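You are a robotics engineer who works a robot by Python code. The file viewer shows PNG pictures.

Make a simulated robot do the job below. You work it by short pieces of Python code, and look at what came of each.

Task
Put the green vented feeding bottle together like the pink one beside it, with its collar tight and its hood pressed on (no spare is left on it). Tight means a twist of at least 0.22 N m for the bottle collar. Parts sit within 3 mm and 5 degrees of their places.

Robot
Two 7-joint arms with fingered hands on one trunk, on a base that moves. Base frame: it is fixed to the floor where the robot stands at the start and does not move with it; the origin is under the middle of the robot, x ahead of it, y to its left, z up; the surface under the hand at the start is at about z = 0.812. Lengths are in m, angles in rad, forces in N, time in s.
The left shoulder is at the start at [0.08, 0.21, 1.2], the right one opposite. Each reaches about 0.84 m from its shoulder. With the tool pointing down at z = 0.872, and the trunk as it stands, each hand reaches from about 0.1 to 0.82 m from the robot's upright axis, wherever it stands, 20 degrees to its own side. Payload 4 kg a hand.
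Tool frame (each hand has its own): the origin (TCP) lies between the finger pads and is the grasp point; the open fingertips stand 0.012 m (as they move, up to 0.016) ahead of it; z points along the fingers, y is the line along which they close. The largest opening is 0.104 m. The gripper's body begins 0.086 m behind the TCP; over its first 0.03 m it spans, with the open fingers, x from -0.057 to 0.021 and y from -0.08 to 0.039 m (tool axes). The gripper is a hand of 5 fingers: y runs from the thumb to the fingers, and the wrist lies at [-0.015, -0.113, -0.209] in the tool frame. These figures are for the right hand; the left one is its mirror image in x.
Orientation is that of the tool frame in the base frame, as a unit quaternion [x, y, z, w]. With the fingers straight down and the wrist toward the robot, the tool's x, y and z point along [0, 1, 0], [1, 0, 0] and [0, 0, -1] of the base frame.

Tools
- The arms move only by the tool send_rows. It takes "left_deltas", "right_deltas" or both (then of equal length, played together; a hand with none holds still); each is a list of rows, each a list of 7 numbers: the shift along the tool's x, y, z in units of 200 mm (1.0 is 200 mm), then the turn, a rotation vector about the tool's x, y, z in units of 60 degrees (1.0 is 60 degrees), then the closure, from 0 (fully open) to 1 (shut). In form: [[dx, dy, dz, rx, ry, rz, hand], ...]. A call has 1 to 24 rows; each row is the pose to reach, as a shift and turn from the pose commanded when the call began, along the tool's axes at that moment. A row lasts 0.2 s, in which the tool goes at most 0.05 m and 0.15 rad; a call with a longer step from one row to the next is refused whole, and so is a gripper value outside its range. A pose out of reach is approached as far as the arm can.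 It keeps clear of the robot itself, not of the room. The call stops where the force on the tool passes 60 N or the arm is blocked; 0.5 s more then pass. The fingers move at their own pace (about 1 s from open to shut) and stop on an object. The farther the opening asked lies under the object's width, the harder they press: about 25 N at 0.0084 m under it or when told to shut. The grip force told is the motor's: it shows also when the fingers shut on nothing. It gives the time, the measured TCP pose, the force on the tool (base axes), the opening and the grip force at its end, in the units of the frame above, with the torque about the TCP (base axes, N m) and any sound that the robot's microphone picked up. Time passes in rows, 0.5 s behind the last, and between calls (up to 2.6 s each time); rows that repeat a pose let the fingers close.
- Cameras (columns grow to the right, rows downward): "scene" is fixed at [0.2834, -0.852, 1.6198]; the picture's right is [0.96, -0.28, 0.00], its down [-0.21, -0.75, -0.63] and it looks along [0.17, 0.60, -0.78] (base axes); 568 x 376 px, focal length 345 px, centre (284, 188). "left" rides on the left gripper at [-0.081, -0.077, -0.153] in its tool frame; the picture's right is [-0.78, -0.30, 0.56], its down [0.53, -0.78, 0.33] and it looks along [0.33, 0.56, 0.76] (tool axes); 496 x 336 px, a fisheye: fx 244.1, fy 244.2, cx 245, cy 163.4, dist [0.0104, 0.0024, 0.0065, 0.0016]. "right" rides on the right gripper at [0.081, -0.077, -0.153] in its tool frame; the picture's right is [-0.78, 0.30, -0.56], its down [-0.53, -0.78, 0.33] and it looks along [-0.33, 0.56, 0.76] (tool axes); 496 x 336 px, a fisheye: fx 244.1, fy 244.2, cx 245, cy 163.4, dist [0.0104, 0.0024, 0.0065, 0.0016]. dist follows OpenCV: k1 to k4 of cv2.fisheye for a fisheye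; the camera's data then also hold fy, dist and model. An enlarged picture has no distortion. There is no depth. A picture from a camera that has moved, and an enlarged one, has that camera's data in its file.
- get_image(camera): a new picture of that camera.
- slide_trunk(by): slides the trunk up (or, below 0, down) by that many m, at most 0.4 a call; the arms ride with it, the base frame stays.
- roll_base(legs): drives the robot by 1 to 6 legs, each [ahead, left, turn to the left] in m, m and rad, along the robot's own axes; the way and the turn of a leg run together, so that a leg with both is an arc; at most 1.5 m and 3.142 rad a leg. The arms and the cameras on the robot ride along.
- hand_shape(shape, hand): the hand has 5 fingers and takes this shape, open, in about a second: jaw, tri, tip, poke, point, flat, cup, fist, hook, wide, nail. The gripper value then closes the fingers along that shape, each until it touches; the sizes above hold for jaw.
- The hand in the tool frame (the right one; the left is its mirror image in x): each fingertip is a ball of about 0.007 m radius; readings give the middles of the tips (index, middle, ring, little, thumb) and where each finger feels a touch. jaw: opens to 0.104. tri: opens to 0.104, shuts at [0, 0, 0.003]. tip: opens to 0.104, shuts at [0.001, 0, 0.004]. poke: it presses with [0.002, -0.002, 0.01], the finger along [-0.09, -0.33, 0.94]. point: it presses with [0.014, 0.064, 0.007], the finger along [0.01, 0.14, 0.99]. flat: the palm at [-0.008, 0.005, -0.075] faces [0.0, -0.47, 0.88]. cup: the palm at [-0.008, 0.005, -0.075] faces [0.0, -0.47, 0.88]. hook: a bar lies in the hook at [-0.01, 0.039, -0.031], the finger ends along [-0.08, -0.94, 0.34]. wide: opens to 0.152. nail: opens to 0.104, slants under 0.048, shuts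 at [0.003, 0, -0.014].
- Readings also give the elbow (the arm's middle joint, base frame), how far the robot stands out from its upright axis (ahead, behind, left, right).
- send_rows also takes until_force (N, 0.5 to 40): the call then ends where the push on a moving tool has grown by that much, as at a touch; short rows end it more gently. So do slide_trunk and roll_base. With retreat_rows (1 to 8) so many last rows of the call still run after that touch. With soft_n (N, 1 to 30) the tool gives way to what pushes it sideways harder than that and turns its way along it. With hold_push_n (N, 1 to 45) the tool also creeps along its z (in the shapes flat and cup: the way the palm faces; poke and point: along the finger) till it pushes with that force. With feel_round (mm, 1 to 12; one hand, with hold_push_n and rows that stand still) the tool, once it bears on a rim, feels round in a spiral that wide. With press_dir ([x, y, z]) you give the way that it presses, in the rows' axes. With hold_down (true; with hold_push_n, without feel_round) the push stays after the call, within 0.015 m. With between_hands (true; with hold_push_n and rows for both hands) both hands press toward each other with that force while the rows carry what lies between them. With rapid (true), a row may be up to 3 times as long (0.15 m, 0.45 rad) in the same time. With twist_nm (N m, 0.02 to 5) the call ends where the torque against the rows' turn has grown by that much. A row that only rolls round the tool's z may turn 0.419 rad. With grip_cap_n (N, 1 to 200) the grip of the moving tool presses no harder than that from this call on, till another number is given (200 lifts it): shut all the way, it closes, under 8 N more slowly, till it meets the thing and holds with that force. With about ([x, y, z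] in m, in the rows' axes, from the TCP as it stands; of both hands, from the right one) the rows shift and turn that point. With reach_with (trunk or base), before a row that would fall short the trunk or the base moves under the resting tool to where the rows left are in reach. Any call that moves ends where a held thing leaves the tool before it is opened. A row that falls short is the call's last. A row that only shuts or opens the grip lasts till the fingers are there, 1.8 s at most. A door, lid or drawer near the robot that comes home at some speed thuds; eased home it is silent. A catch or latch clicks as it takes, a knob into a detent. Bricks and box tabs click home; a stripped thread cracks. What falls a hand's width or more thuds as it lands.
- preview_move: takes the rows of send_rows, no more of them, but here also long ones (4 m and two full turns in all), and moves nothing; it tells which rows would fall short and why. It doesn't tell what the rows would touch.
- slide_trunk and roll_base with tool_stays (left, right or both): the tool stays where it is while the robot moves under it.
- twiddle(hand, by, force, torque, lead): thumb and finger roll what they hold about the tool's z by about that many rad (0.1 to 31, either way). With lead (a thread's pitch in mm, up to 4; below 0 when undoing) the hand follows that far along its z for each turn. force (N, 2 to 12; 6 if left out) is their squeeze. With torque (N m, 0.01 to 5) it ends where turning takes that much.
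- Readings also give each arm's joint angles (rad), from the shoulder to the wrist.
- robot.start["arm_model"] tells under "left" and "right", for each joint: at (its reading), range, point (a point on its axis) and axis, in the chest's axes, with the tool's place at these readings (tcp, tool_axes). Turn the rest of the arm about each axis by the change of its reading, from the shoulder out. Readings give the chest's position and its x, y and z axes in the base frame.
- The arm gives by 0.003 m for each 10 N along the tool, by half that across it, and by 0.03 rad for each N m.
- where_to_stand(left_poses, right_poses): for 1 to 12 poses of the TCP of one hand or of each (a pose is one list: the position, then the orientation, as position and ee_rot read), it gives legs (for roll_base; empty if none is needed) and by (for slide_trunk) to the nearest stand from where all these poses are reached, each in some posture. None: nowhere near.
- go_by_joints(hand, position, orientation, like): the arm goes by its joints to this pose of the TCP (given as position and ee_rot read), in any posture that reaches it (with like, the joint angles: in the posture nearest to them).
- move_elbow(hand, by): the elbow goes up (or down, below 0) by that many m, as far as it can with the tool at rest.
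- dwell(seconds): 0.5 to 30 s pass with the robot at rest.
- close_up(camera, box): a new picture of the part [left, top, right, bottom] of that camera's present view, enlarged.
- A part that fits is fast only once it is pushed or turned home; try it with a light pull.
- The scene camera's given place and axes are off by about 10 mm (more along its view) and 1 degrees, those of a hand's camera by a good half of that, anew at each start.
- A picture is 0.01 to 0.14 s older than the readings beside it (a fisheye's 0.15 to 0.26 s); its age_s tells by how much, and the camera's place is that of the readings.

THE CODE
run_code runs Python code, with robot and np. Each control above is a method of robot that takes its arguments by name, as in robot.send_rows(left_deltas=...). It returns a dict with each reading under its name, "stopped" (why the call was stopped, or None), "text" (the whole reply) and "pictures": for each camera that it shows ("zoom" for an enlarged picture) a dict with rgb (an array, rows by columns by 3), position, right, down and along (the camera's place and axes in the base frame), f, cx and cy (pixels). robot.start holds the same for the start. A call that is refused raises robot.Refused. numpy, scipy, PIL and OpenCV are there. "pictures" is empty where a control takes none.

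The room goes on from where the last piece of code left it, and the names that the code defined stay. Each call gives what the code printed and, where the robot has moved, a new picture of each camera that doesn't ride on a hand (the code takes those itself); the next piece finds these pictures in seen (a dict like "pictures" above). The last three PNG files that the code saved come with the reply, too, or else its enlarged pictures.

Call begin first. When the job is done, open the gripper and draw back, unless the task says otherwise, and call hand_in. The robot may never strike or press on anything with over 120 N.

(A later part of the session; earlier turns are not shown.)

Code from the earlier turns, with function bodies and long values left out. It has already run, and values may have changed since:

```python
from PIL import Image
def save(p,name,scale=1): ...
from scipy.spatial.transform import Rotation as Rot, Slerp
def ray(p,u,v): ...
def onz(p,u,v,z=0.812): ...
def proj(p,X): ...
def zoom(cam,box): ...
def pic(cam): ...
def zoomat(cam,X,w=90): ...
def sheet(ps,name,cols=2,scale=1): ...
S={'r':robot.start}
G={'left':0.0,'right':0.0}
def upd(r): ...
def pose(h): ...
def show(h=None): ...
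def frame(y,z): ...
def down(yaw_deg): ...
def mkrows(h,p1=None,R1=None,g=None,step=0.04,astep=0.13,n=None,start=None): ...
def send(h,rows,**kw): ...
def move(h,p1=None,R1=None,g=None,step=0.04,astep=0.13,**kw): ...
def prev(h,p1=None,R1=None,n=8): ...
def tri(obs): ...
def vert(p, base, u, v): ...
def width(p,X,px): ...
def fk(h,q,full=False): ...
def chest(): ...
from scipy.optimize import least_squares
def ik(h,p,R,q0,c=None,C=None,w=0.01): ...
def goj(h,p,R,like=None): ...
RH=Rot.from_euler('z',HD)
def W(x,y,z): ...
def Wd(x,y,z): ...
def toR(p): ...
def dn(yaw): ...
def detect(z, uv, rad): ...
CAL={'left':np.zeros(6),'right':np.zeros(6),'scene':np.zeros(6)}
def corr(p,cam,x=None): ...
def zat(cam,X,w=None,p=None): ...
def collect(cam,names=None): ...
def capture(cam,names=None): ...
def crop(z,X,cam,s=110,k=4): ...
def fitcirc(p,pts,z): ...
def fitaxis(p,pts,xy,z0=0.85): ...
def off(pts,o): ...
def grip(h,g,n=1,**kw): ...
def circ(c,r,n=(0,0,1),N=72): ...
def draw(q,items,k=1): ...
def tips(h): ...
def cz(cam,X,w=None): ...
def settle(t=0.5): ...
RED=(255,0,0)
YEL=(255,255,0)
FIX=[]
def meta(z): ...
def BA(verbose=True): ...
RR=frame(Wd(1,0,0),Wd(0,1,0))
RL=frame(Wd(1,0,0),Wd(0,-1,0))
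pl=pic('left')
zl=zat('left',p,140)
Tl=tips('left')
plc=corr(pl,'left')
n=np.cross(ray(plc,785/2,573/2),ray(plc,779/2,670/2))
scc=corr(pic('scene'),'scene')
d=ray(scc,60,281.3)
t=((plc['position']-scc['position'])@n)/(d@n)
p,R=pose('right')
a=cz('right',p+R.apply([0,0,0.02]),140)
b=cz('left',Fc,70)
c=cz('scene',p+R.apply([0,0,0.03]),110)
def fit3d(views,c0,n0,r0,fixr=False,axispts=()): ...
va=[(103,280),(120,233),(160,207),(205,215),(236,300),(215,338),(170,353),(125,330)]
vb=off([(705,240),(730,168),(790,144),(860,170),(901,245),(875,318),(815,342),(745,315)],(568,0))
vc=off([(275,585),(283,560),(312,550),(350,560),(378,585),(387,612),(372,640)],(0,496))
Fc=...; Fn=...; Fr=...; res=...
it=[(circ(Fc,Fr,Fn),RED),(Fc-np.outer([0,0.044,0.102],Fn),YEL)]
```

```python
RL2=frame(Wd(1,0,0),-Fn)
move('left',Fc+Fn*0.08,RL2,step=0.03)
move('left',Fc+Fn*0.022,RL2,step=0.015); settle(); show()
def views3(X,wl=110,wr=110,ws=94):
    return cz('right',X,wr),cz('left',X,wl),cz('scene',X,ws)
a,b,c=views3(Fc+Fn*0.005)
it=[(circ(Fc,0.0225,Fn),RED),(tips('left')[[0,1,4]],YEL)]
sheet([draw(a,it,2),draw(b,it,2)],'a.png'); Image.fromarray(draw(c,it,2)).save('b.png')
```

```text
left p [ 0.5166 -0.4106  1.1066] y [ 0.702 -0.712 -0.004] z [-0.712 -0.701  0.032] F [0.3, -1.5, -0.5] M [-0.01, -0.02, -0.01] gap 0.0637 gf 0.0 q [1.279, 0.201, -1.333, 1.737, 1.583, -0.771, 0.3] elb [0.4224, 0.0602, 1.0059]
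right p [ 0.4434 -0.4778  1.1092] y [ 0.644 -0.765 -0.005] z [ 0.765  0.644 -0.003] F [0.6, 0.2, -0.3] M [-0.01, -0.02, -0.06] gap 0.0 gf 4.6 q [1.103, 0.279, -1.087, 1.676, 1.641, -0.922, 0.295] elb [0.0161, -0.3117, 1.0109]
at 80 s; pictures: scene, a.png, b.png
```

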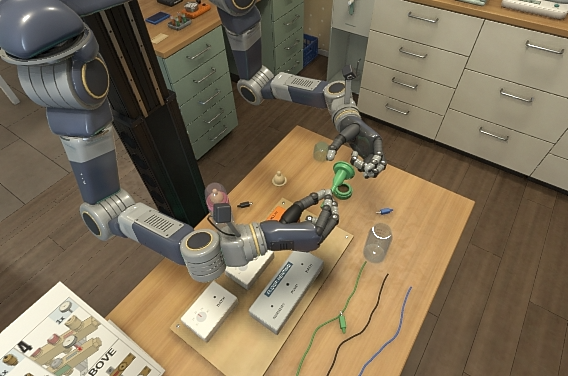

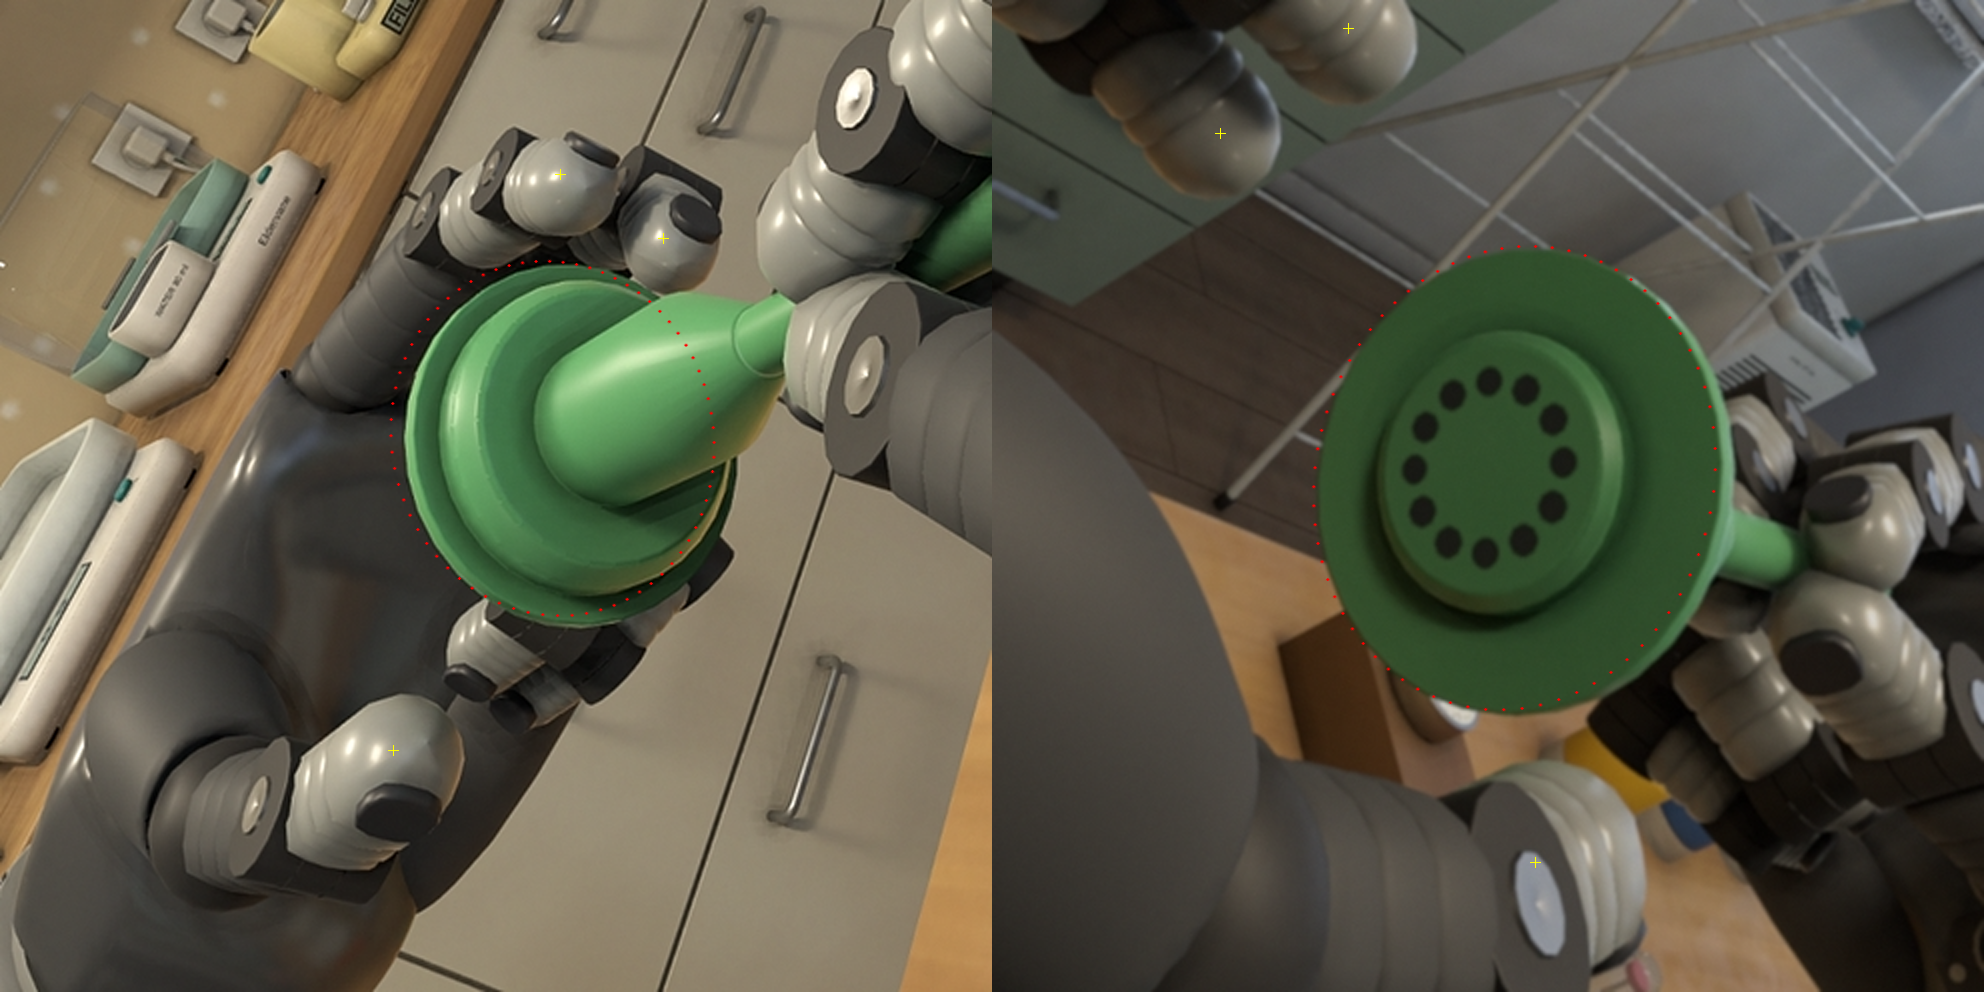

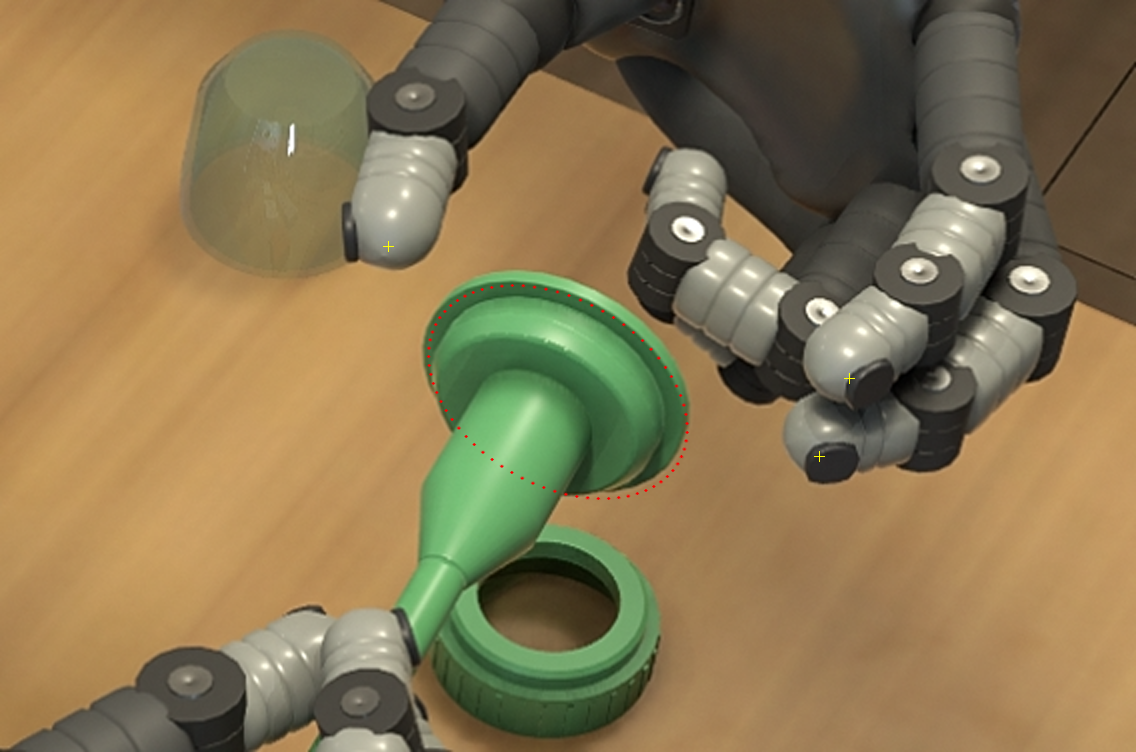

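```python
def raw(q,cam):
    # undo correction
    x=CAL[cam]; M2=np.stack([q['right'],q['down'],q['along']],1); M=M2@Rot.from_rotvec(x[3:]).as_matrix().T
    z=meta(q); z['position']=q['position']-M@x[:3]; z['right'],z['down'],z['along']=M.T; return z
Tl=tips('left'); rc=raw(c,'scene'); ra=raw(a,'right'); rb=raw(b,'left')
for i,uv in ((0,(846,362)),(1,(822,440)),(4,(396,226))): FIX.append(('scene',rc,np.array(uv)/2,Tl[i],0.0008))
for i,uv in ((0,(562,185)),(1,(670,243)),(4,(400,757))): FIX.append(('right',ra,np.array(uv)/2,Tl[i],0.0015))
for i,uv in ((0,(1350-992,36)),(1,(1213-992,130))): FIX.append(('left',rb,np.array(uv)/2,Tl[i],0.0006))
p,R=pose('left'); print(R.inv().apply(Fc-p))
tl=R.inv().apply(Fc-p)+[0,0,0.001]
d=tl-np.array([0,0.0005,0.0035])
move('left',p+R.apply(d),step=0.006); settle(); show('left')
BA()
a,b,c=views3(Fc)
it=[(circ(Fc,0.0225,Fn),RED),(tips('left')[[0,1,4]],YEL)]
sheet([draw(a,it,2),draw(b,it,2)],'a.png'); Image.fromarray(draw(c,it,2)).save('b.png')
```

```text
[-0.0005 -0.0021  0.0218]
left p [ 0.4974 -0.4219  1.1078] y [ 0.7   -0.714  0.003] z [-0.713 -0.7    0.027] F [-0.2, -0.1, -0.1] M [-0.03, -0.02, 0.01] gap 0.0637 gf 0.1 q [1.244, 0.168, -1.354, 1.758, 1.522, -0.724, 0.319] elb [0.4147, 0.0527, 1.0051]
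left [-4.3182  0.534   4.1645] [ 0.3322  0.396  -0.7064]
right [ 2.7623 -1.1028  0.7844] [0.3914 0.0634 0.3824]
scene [-11.6185  -7.7025  15.581 ] [ 0.4173 -1.4152  0.7847]
relay [ 0.3885 -0.3312  0.8502] [ 0.3525 -0.0071] r0.1 s0.0 l0.1 l0.2 l0.5 l0.3 l0.3
nurs [ 0.2979 -0.4005  0.8508] [ 0.3472 -0.1211] r0.1 r0.4 r0.1 r0.2 r0.5 r0.1 r0.1 r0.2 s0.2 l0.1 l0.2 l0.3 l0.2
fb [ 0.4026 -0.4711  0.8507] [ 0.4686 -0.0864] r0.2 r0.3 r0.0 r0.1 r0.6 r0.1 r0.1 r0.1 s0.2 l0.2 l0.1 l0.4 l0.2 l0.2
fp [ 0.3548 -0.5105  0.8511] [ 0.468  -0.1484] r0.1 r0.0 r0.1 r0.0 r0.5 r0.2 r0.1 r0.1 r0.1 s0.2 l0.1 l0.2 l0.2 l0.1 l0.0
fn [ 0.3068 -0.5498  0.8515] [ 0.4672 -0.2104] r0.2 r0.2 r0.3 r0.2 r0.2 r0.2 r0.1 s0.1 l0.2 l0.2 l0.1 l0.2 l0.2
sFL [ 0.5454 -0.4118  0.8144] [0.5153 0.0609] r0.2 r0.1 r0.2 r0.2 r0.1 r0.1 r0.2 s0.2 l0.2 l0.0 l0.3 l0.2 l0.2
sFR [ 0.2211 -0.6779  0.8172] [ 0.5099 -0.3585] r0.4 r0.3 r0.2 r0.6 r0.1 r0.1 l0.7 l0.6
bath [ 0.1862 -0.4926  0.8511] [ 0.3458 -0.2659] r0.2 r0.1 s0.2
sNR [ 0.0913 -0.5204  0.816 ] [ 0.3059 -0.3564] r0.0 r0.0
sNL [ 0.4151 -0.2537  0.8142] [0.3105 0.0631] s0.1 l0.1 l0.2 l0.2 l0.1
vent [ 0.3752 -0.6695  0.8056] [ 0.6028 -0.2352] r0.0 s0.0
venttip [ 0.375  -0.6698  0.909 ] [ 0.6029 -0.2355] r0.0 s0.0
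fix [0.4364 0.1188 2.1545 0.6393 1.1457 2.1168 0.7897 0.19   1.4016 1.377  1.1042 1.1009 0.7876 0.7295]
at 82 s; pictures: scene, a.png, b.png
```

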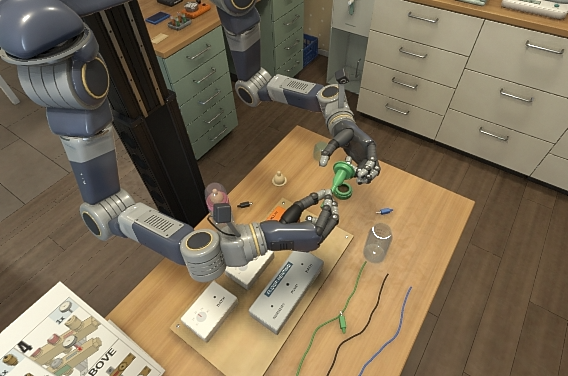

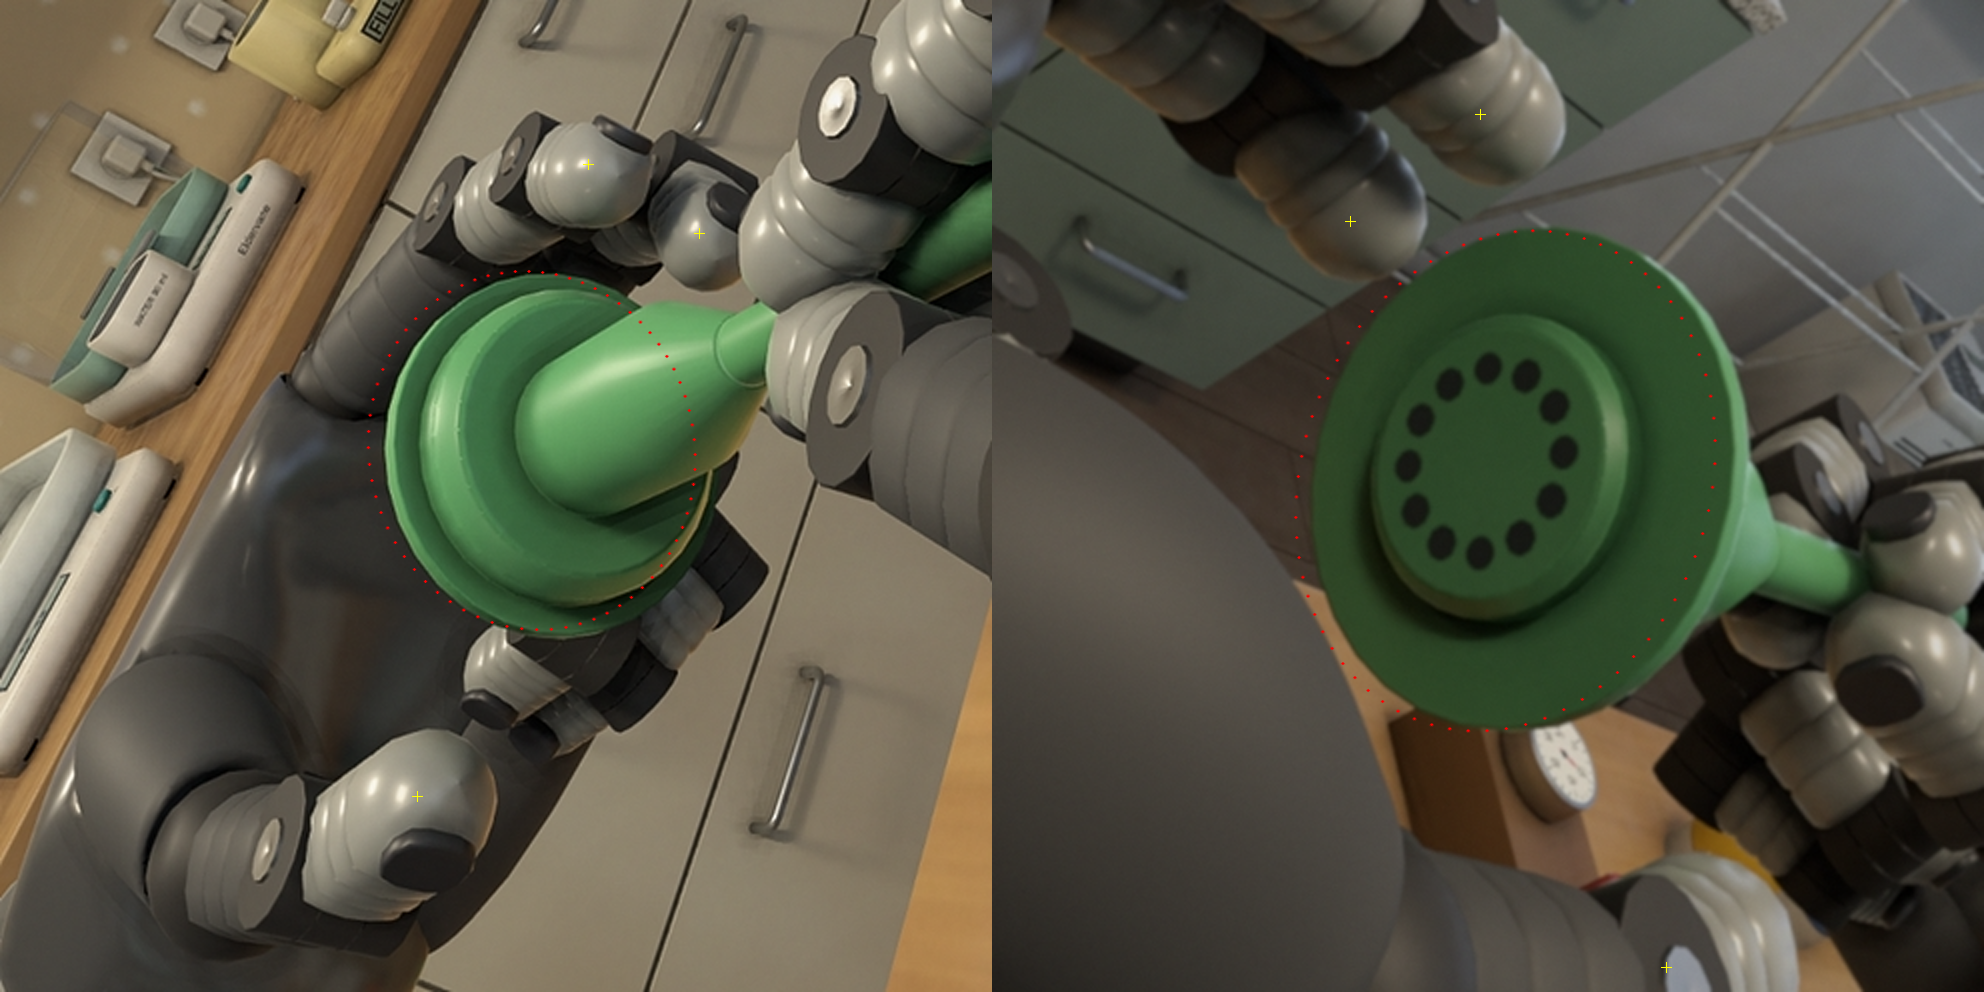

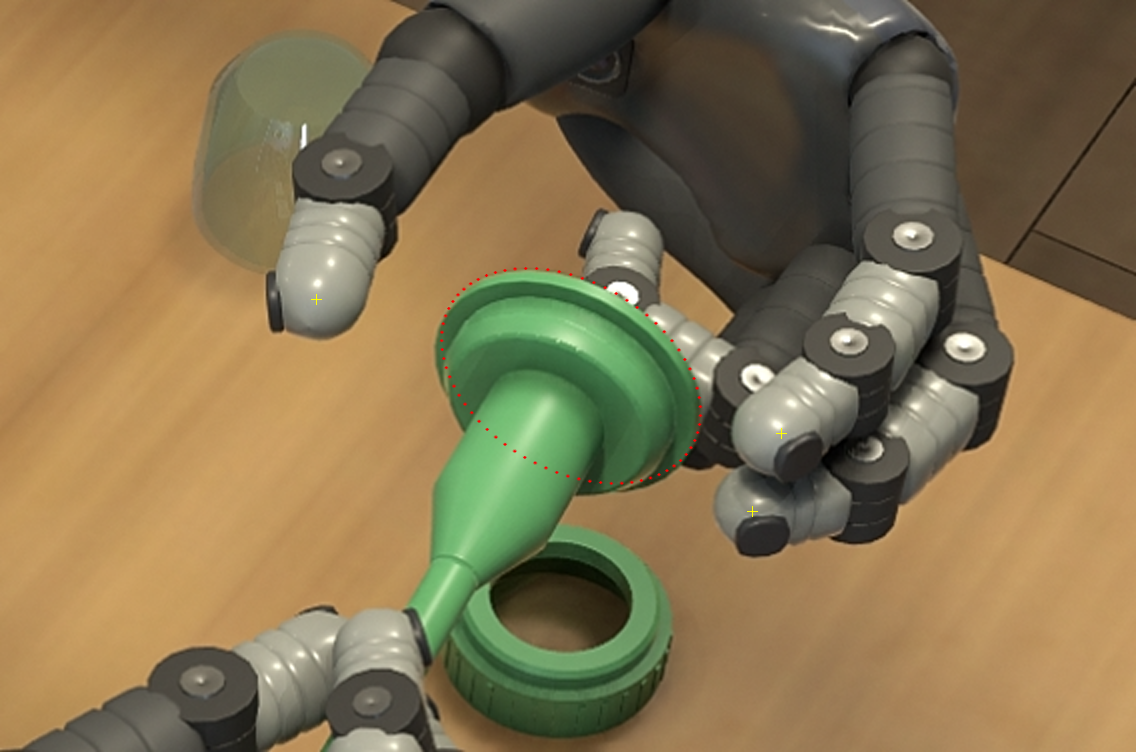

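```python
def half(P,o=(0,0),k=2): return [((u-o[0])/k,(v-o[1])/k) for u,v in P]
vb=half([(1314,500),(1345,370),(1420,275),(1545,229),(1660,272),(1730,370),(1740,470),(1705,610),(1622,697),(1510,729),(1410,700),(1340,615)],(992,0))
va=half([(388,450),(420,345),(470,297),(545,276),(610,292),(712,510),(660,605),(560,637),(470,610),(410,535)])
vc=half([(437,345),(462,295),(530,273),(608,293),(678,352),(699,410),(690,460),(620,490)])
p,R=pose('left')
for vs in ([(b,vb)],[(b,vb),(c,vc)],[(a,va),(b,vb),(c,vc)]):
    c_,n_,r_,res=fit3d(vs,Fc,Fn,0.0225,fixr=len(vs)==1,axispts=[(c,(441/2,573/2)),(b,((1790-992)/2,555/2))]); print(R.inv().apply(c_-p),R.inv().apply(n_),r_,np.abs(res).max())
print(S['r']['left_fingertips'])
```

```text
[-0.0023  0.002  -0.0002] [ 0.017  -0.034  -0.9993] 0.0225 0.503163378484548
[-0.0009  0.0036  0.0027] [ 0.0246 -0.0132 -0.9996] 0.022873315900352197 0.96164091669283
[0.0004 0.0031 0.0029] [ 0.0487 -0.0342 -0.9982] 0.022761083790455654 2.125162687682169
[[-0.0091, 0.0397, 0.0038], [0.0092, 0.0383, 0.0048], [0.0251, -0.0068, -0.0551], [0.037, -0.0081, -0.0612], [0.0006, -0.0404, 0.0033]]
at 82 s; pictures: none, as the robot has not moved
```

```python
def rel(h,d=(0,0,0),rv=(0,0,0),g=None,n=1,hold=0,**kw):
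    g=G[h] if g is None else g; d=np.array(d,float); rv=np.array(rv,float)
    rows=[[*(d*k/n/0.2),*(rv*k/n/np.radians(60)),g] for k in range(1,n+1)]
    return send(h,rows+[rows[-1]]*hold,**kw)
rel('left',[-0.0005,0.002,-0.0005],g=0.48,hold=1)
r=send('left',[[0,0,0,0,0,0,0.54],[0,0,0,0,0,0,0.62],[0,0,0,0,0,0,0.8],[0,0,0,0,0,0,0.8]],grip_cap_n=7); settle(); show()
print(S['r']['left_touch'],S['r']['left_fingertips'],S['r']['right_touch'])
a,b,c=views3(Fc)
sheet([a,b,c],'a.png',scale=1.4)
```

```text
left p [ 0.4991 -0.4243  1.1083] y [ 0.7   -0.714  0.003] z [-0.713 -0.7    0.027] F [-0.8, -0.6, -0.7] M [0.01, -0.02, -0.03] gap 0.0373 gf 7.3 q [1.215, 0.195, -1.34, 1.749, 1.539, -0.703, 0.326] elb [0.4272, 0.0535, 1.0042]
right p [ 0.4439 -0.4777  1.1093] y [ 0.644 -0.765 -0.005] z [ 0.765  0.644 -0.003] F [0.5, 0.2, -0.1] M [0.01, 0.02, 0.0] gap 0.0 gf 5.0 q [1.101, 0.279, -1.087, 1.676, 1.641, -0.92, 0.295] elb [0.0161, -0.3117, 1.0109]
[[-0.0076, 0.0212, 0.0032], [0.0078, 0.0225, 0.0029], None, None, [0.0011, -0.0206, 0.0037]] [[-0.0088, 0.0269, 0.0038], [0.0096, 0.0269, 0.0032], [0.0249, -0.0051, -0.0648], [0.0374, -0.0058, -0.0704], [-0.0002, -0.0272, 0.0028]] [[0.004, 0.0031, 0.0023], [-0.0035, 0.0033, 0.0041], None, None, [0.0008, -0.0006, 0.0028]]
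at 85 s; pictures: scene, a.png
```

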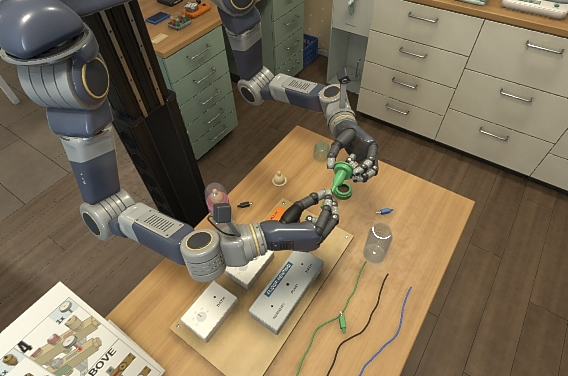

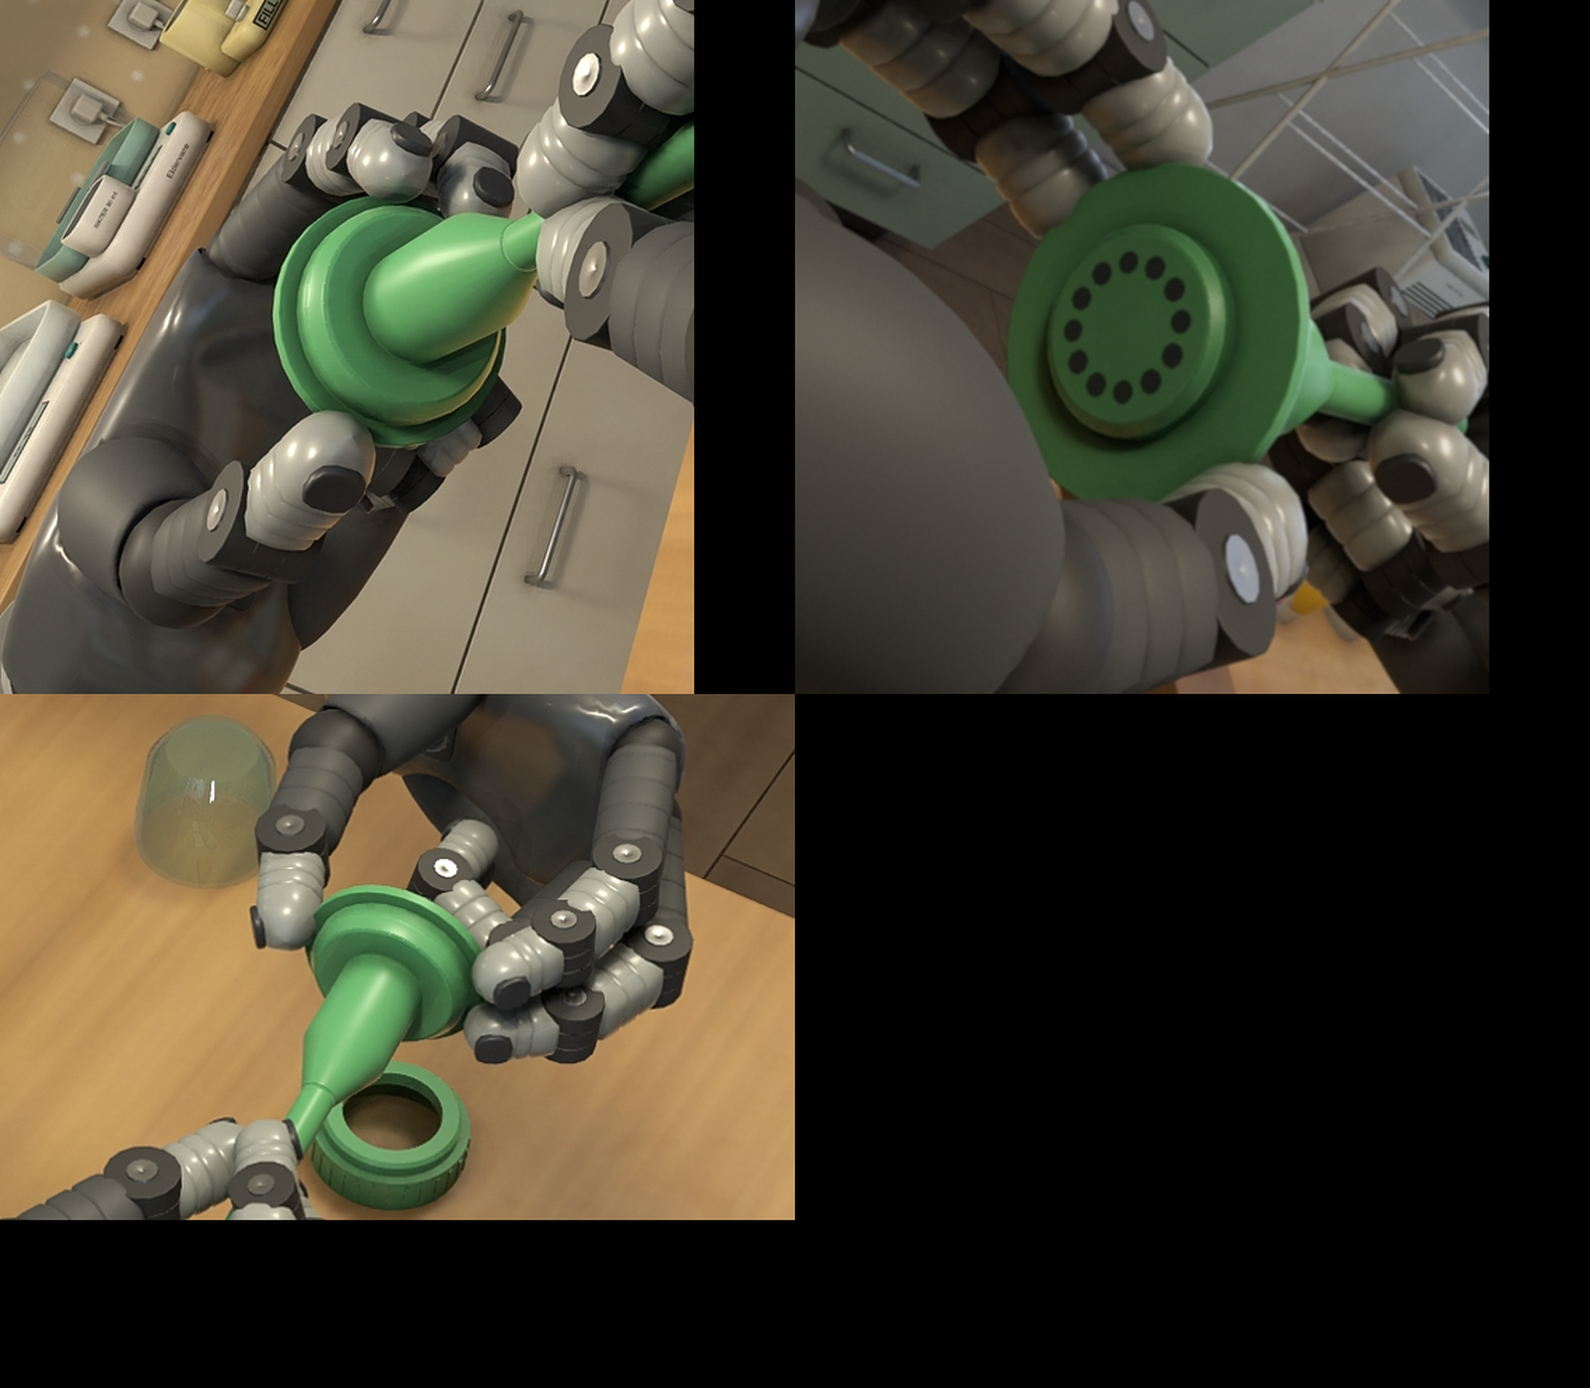

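```python
send('right',[[0,0,0,0,0,0,g] for g in (0.96,0.93,0.9,0.86,0.8,0.7)]); settle(); show()
print(S['r']['left_touch'],S['r']['right_touch'])
a,b,c=views3(Fc-Fn*0.03,130,130,110)
sheet([a,b,c],'a.png',scale=1.2)
```

```text
left p [ 0.499  -0.4238  1.1083] y [ 0.699 -0.716  0.003] z [-0.715 -0.698  0.027] F [-0.3, 1.8, -0.2] M [0.01, 0.06, -0.14] gap 0.0312 gf 7.0 q [1.215, 0.197, -1.339, 1.747, 1.545, -0.707, 0.323] elb [0.4258, 0.0557, 1.0047]
right p [ 0.4442 -0.4774  1.1097] y [ 0.644 -0.765 -0.005] z [ 0.765  0.644 -0.003] F [1.4, -2.5, -0.4] M [-0.03, 0.0, 0.01] gap 0.0306 gf 0.1 q [1.101, 0.279, -1.089, 1.677, 1.639, -0.92, 0.297] elb [0.0161, -0.3117, 1.0109]
[[-0.0061, 0.0165, 0.0002], [0.0082, 0.0182, -0.0005], None, None, [0.0009, -0.0193, 0.0075]] [[0.0044, 0.0213, 0.0018], [-0.0033, 0.0212, 0.0041], None, None, None]
at 89 s; pictures: scene, a.png
```

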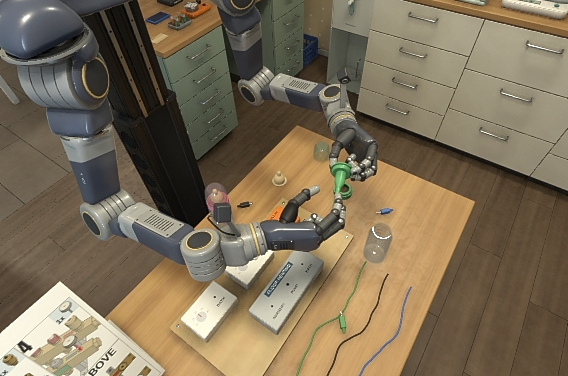

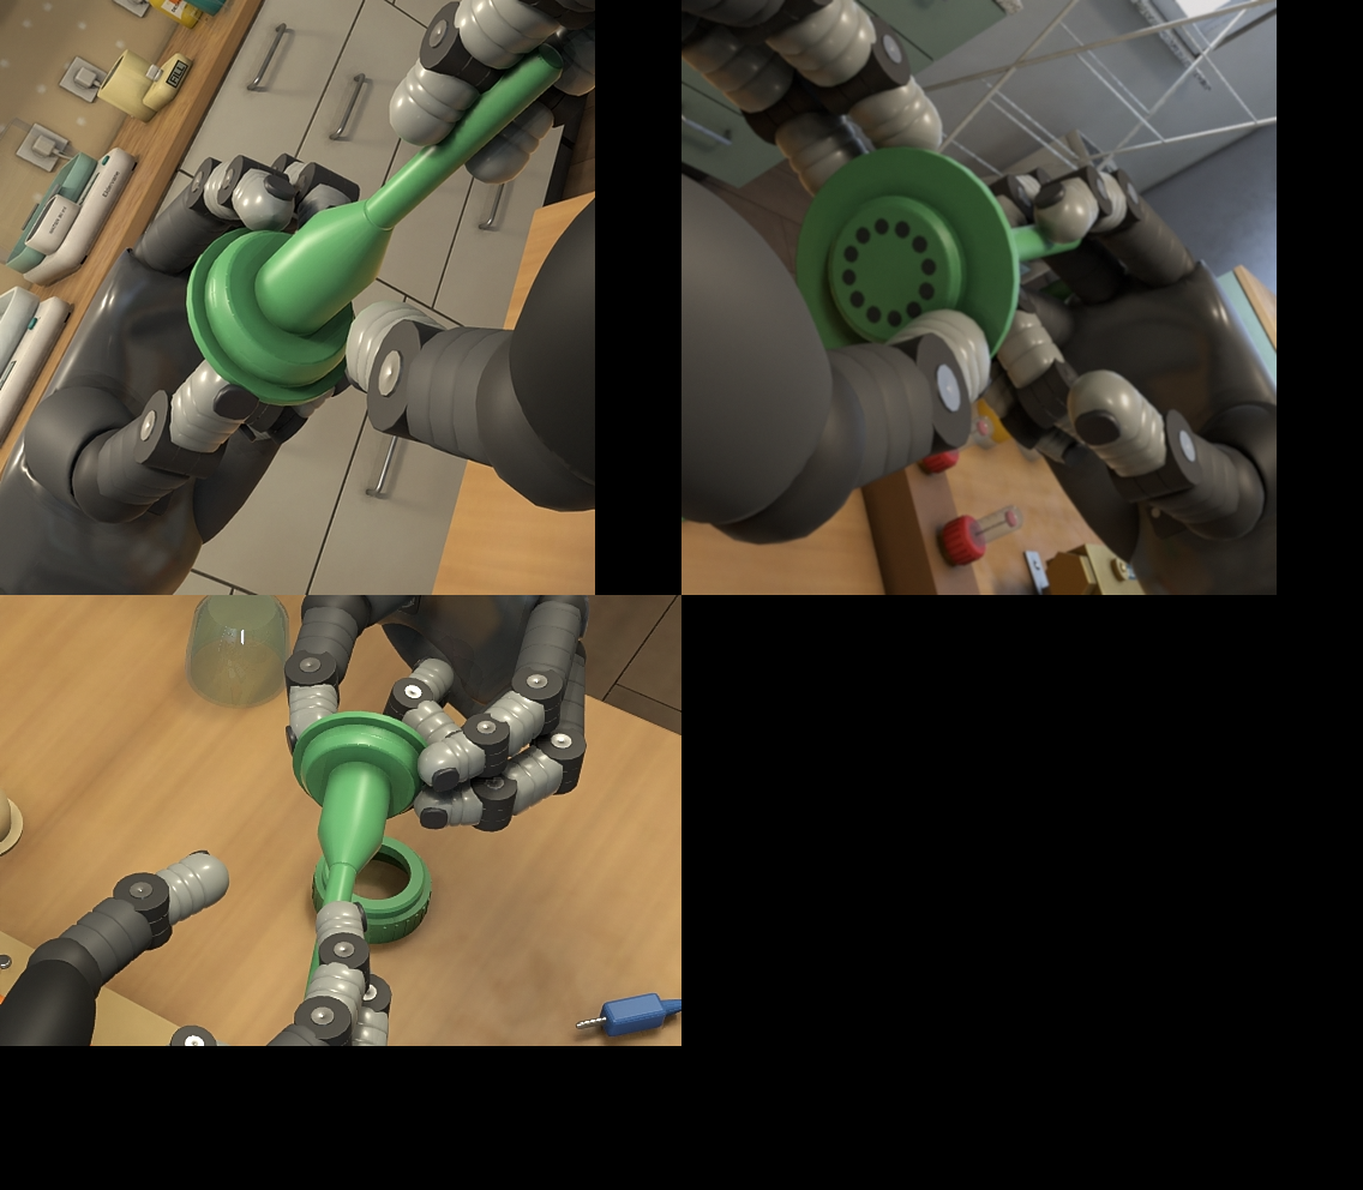

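```python
send('right',[[0,0,0,0,0,0,g] for g in (0.74,0.78,0.82,0.86,0.9,0.94,0.98,1.0,1.0)],grip_cap_n=4); settle(); show()
print(S['r']['left_touch'],S['r']['right_touch'],S['r']['right_fingertips'])
a,b,c=views3(Fc-Fn*0.03,130,130,110)
sheet([a,b,c],'a.png',scale=1.2)
```

```text
left p [ 0.4991 -0.4246  1.1099] y [ 0.699 -0.716  0.003] z [-0.715 -0.698  0.027] F [-0.3, 3.0, 1.0] M [0.01, 0.0, -0.14] gap 0.03 gf 6.8 q [1.215, 0.197, -1.339, 1.747, 1.546, -0.709, 0.325] elb [0.4258, 0.0557, 1.0047]
right p [ 0.4439 -0.4776  1.1096] y [ 0.644 -0.765 -0.005] z [ 0.765  0.644 -0.001] F [0.4, -3.8, 0.2] M [-0.04, 0.03, 0.02] gap 0.0019 gf 4.1 q [1.101, 0.279, -1.087, 1.677, 1.639, -0.92, 0.297] elb [0.0161, -0.3117, 1.0109]
[[-0.005, 0.0162, 0.005], [0.008, 0.0178, 0.0051], None, None, [0.0029, -0.023, 0.0101]] [[0.0045, 0.0115, -0.0133], [-0.0039, 0.0073, 0.0034], None, None, [-0.0001, 0.0029, 0.003]] [[0.0078, 0.0056, 0.0039], [-0.0093, 0.0067, 0.0033], [-0.0246, -0.0056, -0.0624], [-0.036, -0.0055, -0.0683], [0.0011, -0.0041, 0.0019]]
at 97 s; pictures: scene, a.png
```

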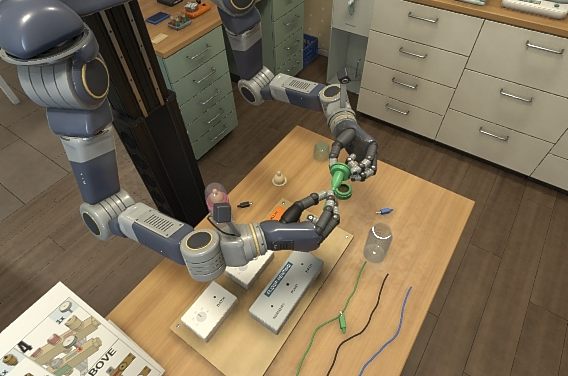

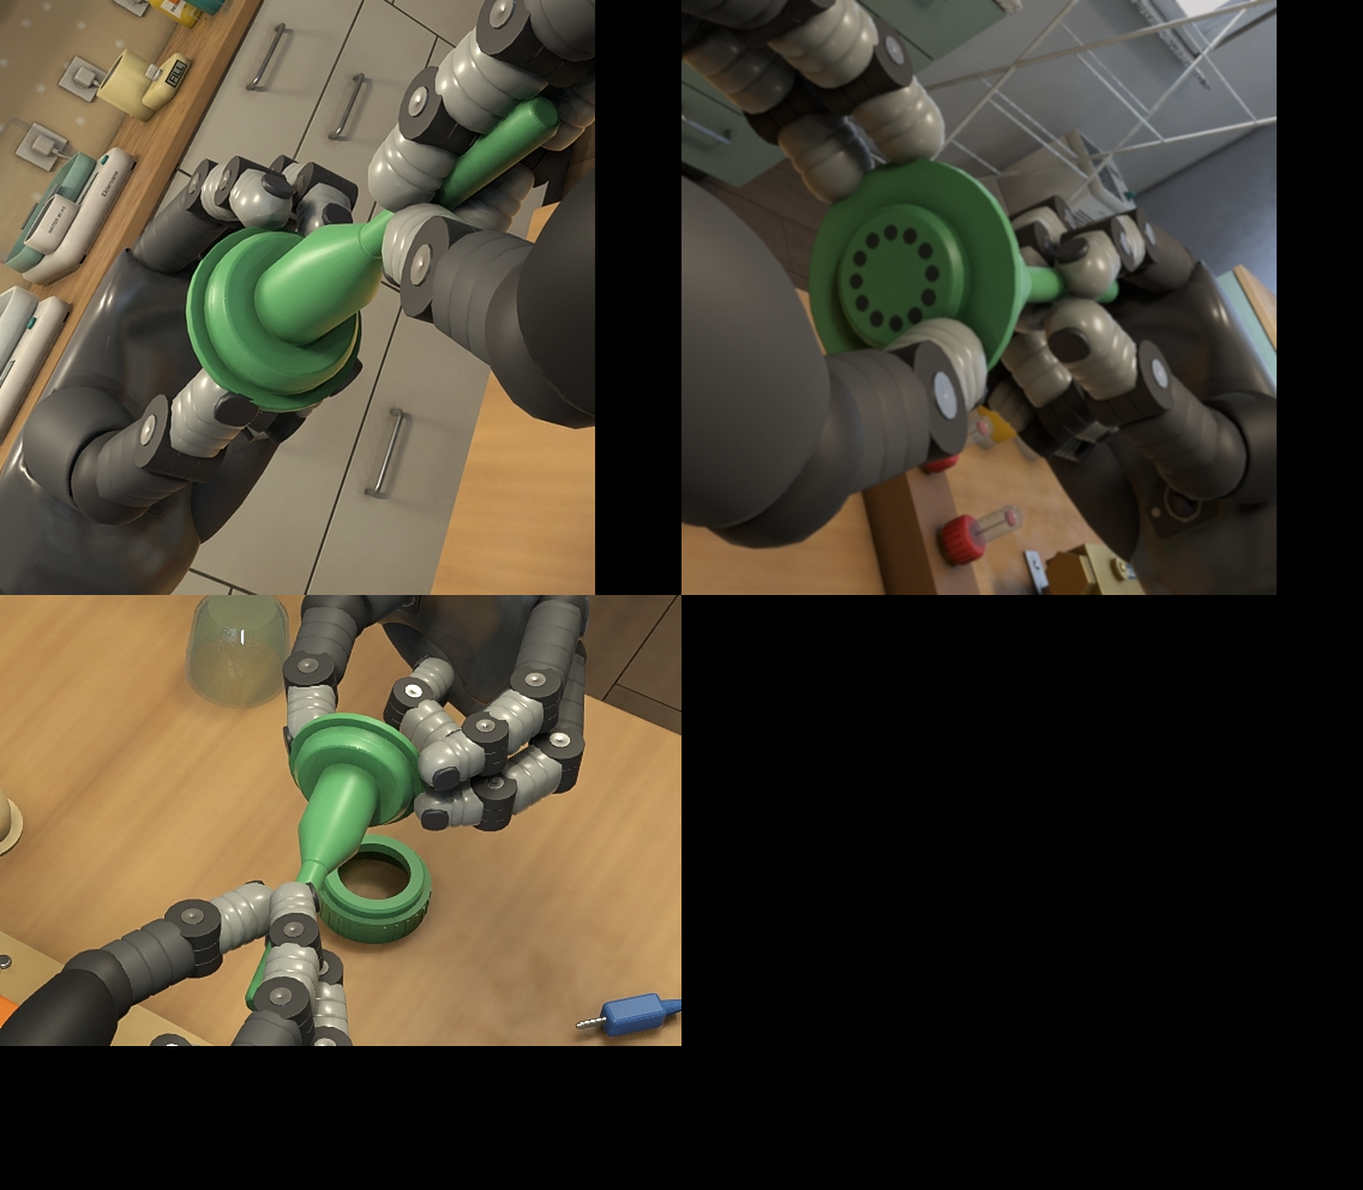

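```python
rel('left',[0,0,-0.001],g=0.38,n=2,hold=1); settle(); show()
print(S['r']['left_touch'],S['r']['right_touch'],S['r']['right_fingertips'])
a,b,c=views3(Fc-Fn*0.02,130,130,94)
sheet([a,b],'a.png',scale=2); save(c,'b.png',2)
```

```text
left p [ 0.5019 -0.4231  1.1091] y [ 0.7   -0.714  0.003] z [-0.713 -0.7    0.027] F [0.0, -0.9, -0.2] M [-0.02, 0.0, 0.01] gap 0.0641 gf 0.1 q [1.216, 0.195, -1.339, 1.745, 1.545, -0.707, 0.319] elb [0.4248, 0.0544, 1.003]
right p [ 0.4441 -0.4771  1.1097] y [ 0.644 -0.765 -0.005] z [ 0.765  0.644 -0.001] F [0.2, -0.2, -0.1] M [0.0, 0.03, 0.02] gap 0.0002 gf 4.5 q [1.103, 0.279, -1.089, 1.679, 1.637, -0.92, 0.298] elb [0.0161, -0.3117, 1.0109]
Traceback (most recent call last):
  File "code39", line 3, in <module>
    print(S['r']['left_touch'],S['r']['right_touch'],S['r']['right_fingertips'])
          ~~~~~~^^^^^^^^^^^^^^
KeyError: 'left_touch'
at 100 s; pictures: scene
```

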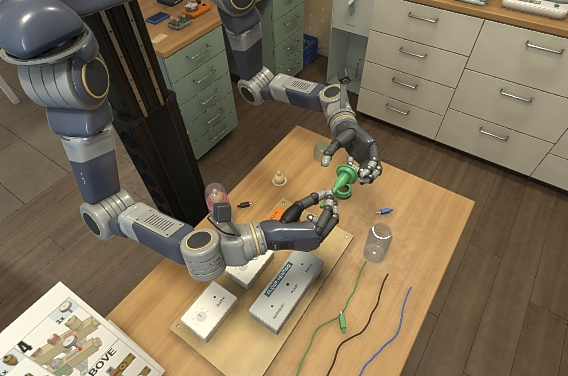

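```python
def touch(h): return S['r'].get(h+'_touch')
print(touch('right'),S['r']['right_fingertips'])
a,b,c=views3(Fc-Fn*0.02,130,130,94)
sheet([a,b],'a.png',scale=2); save(c,'b.png',2)
```

```text
[[0.0053, 0.0061, -0.0005], [-0.0031, 0.0053, 0.0029], None, None, [-0.0001, 0.002, 0.0016]] [[0.009, 0.0043, 0.0038], [-0.0089, 0.0045, 0.0032], [-0.0246, -0.0056, -0.0624], [-0.0371, -0.0058, -0.0678], [0.0011, -0.0041, 0.0019]]
at 100 s; pictures: a.png, b.png
```

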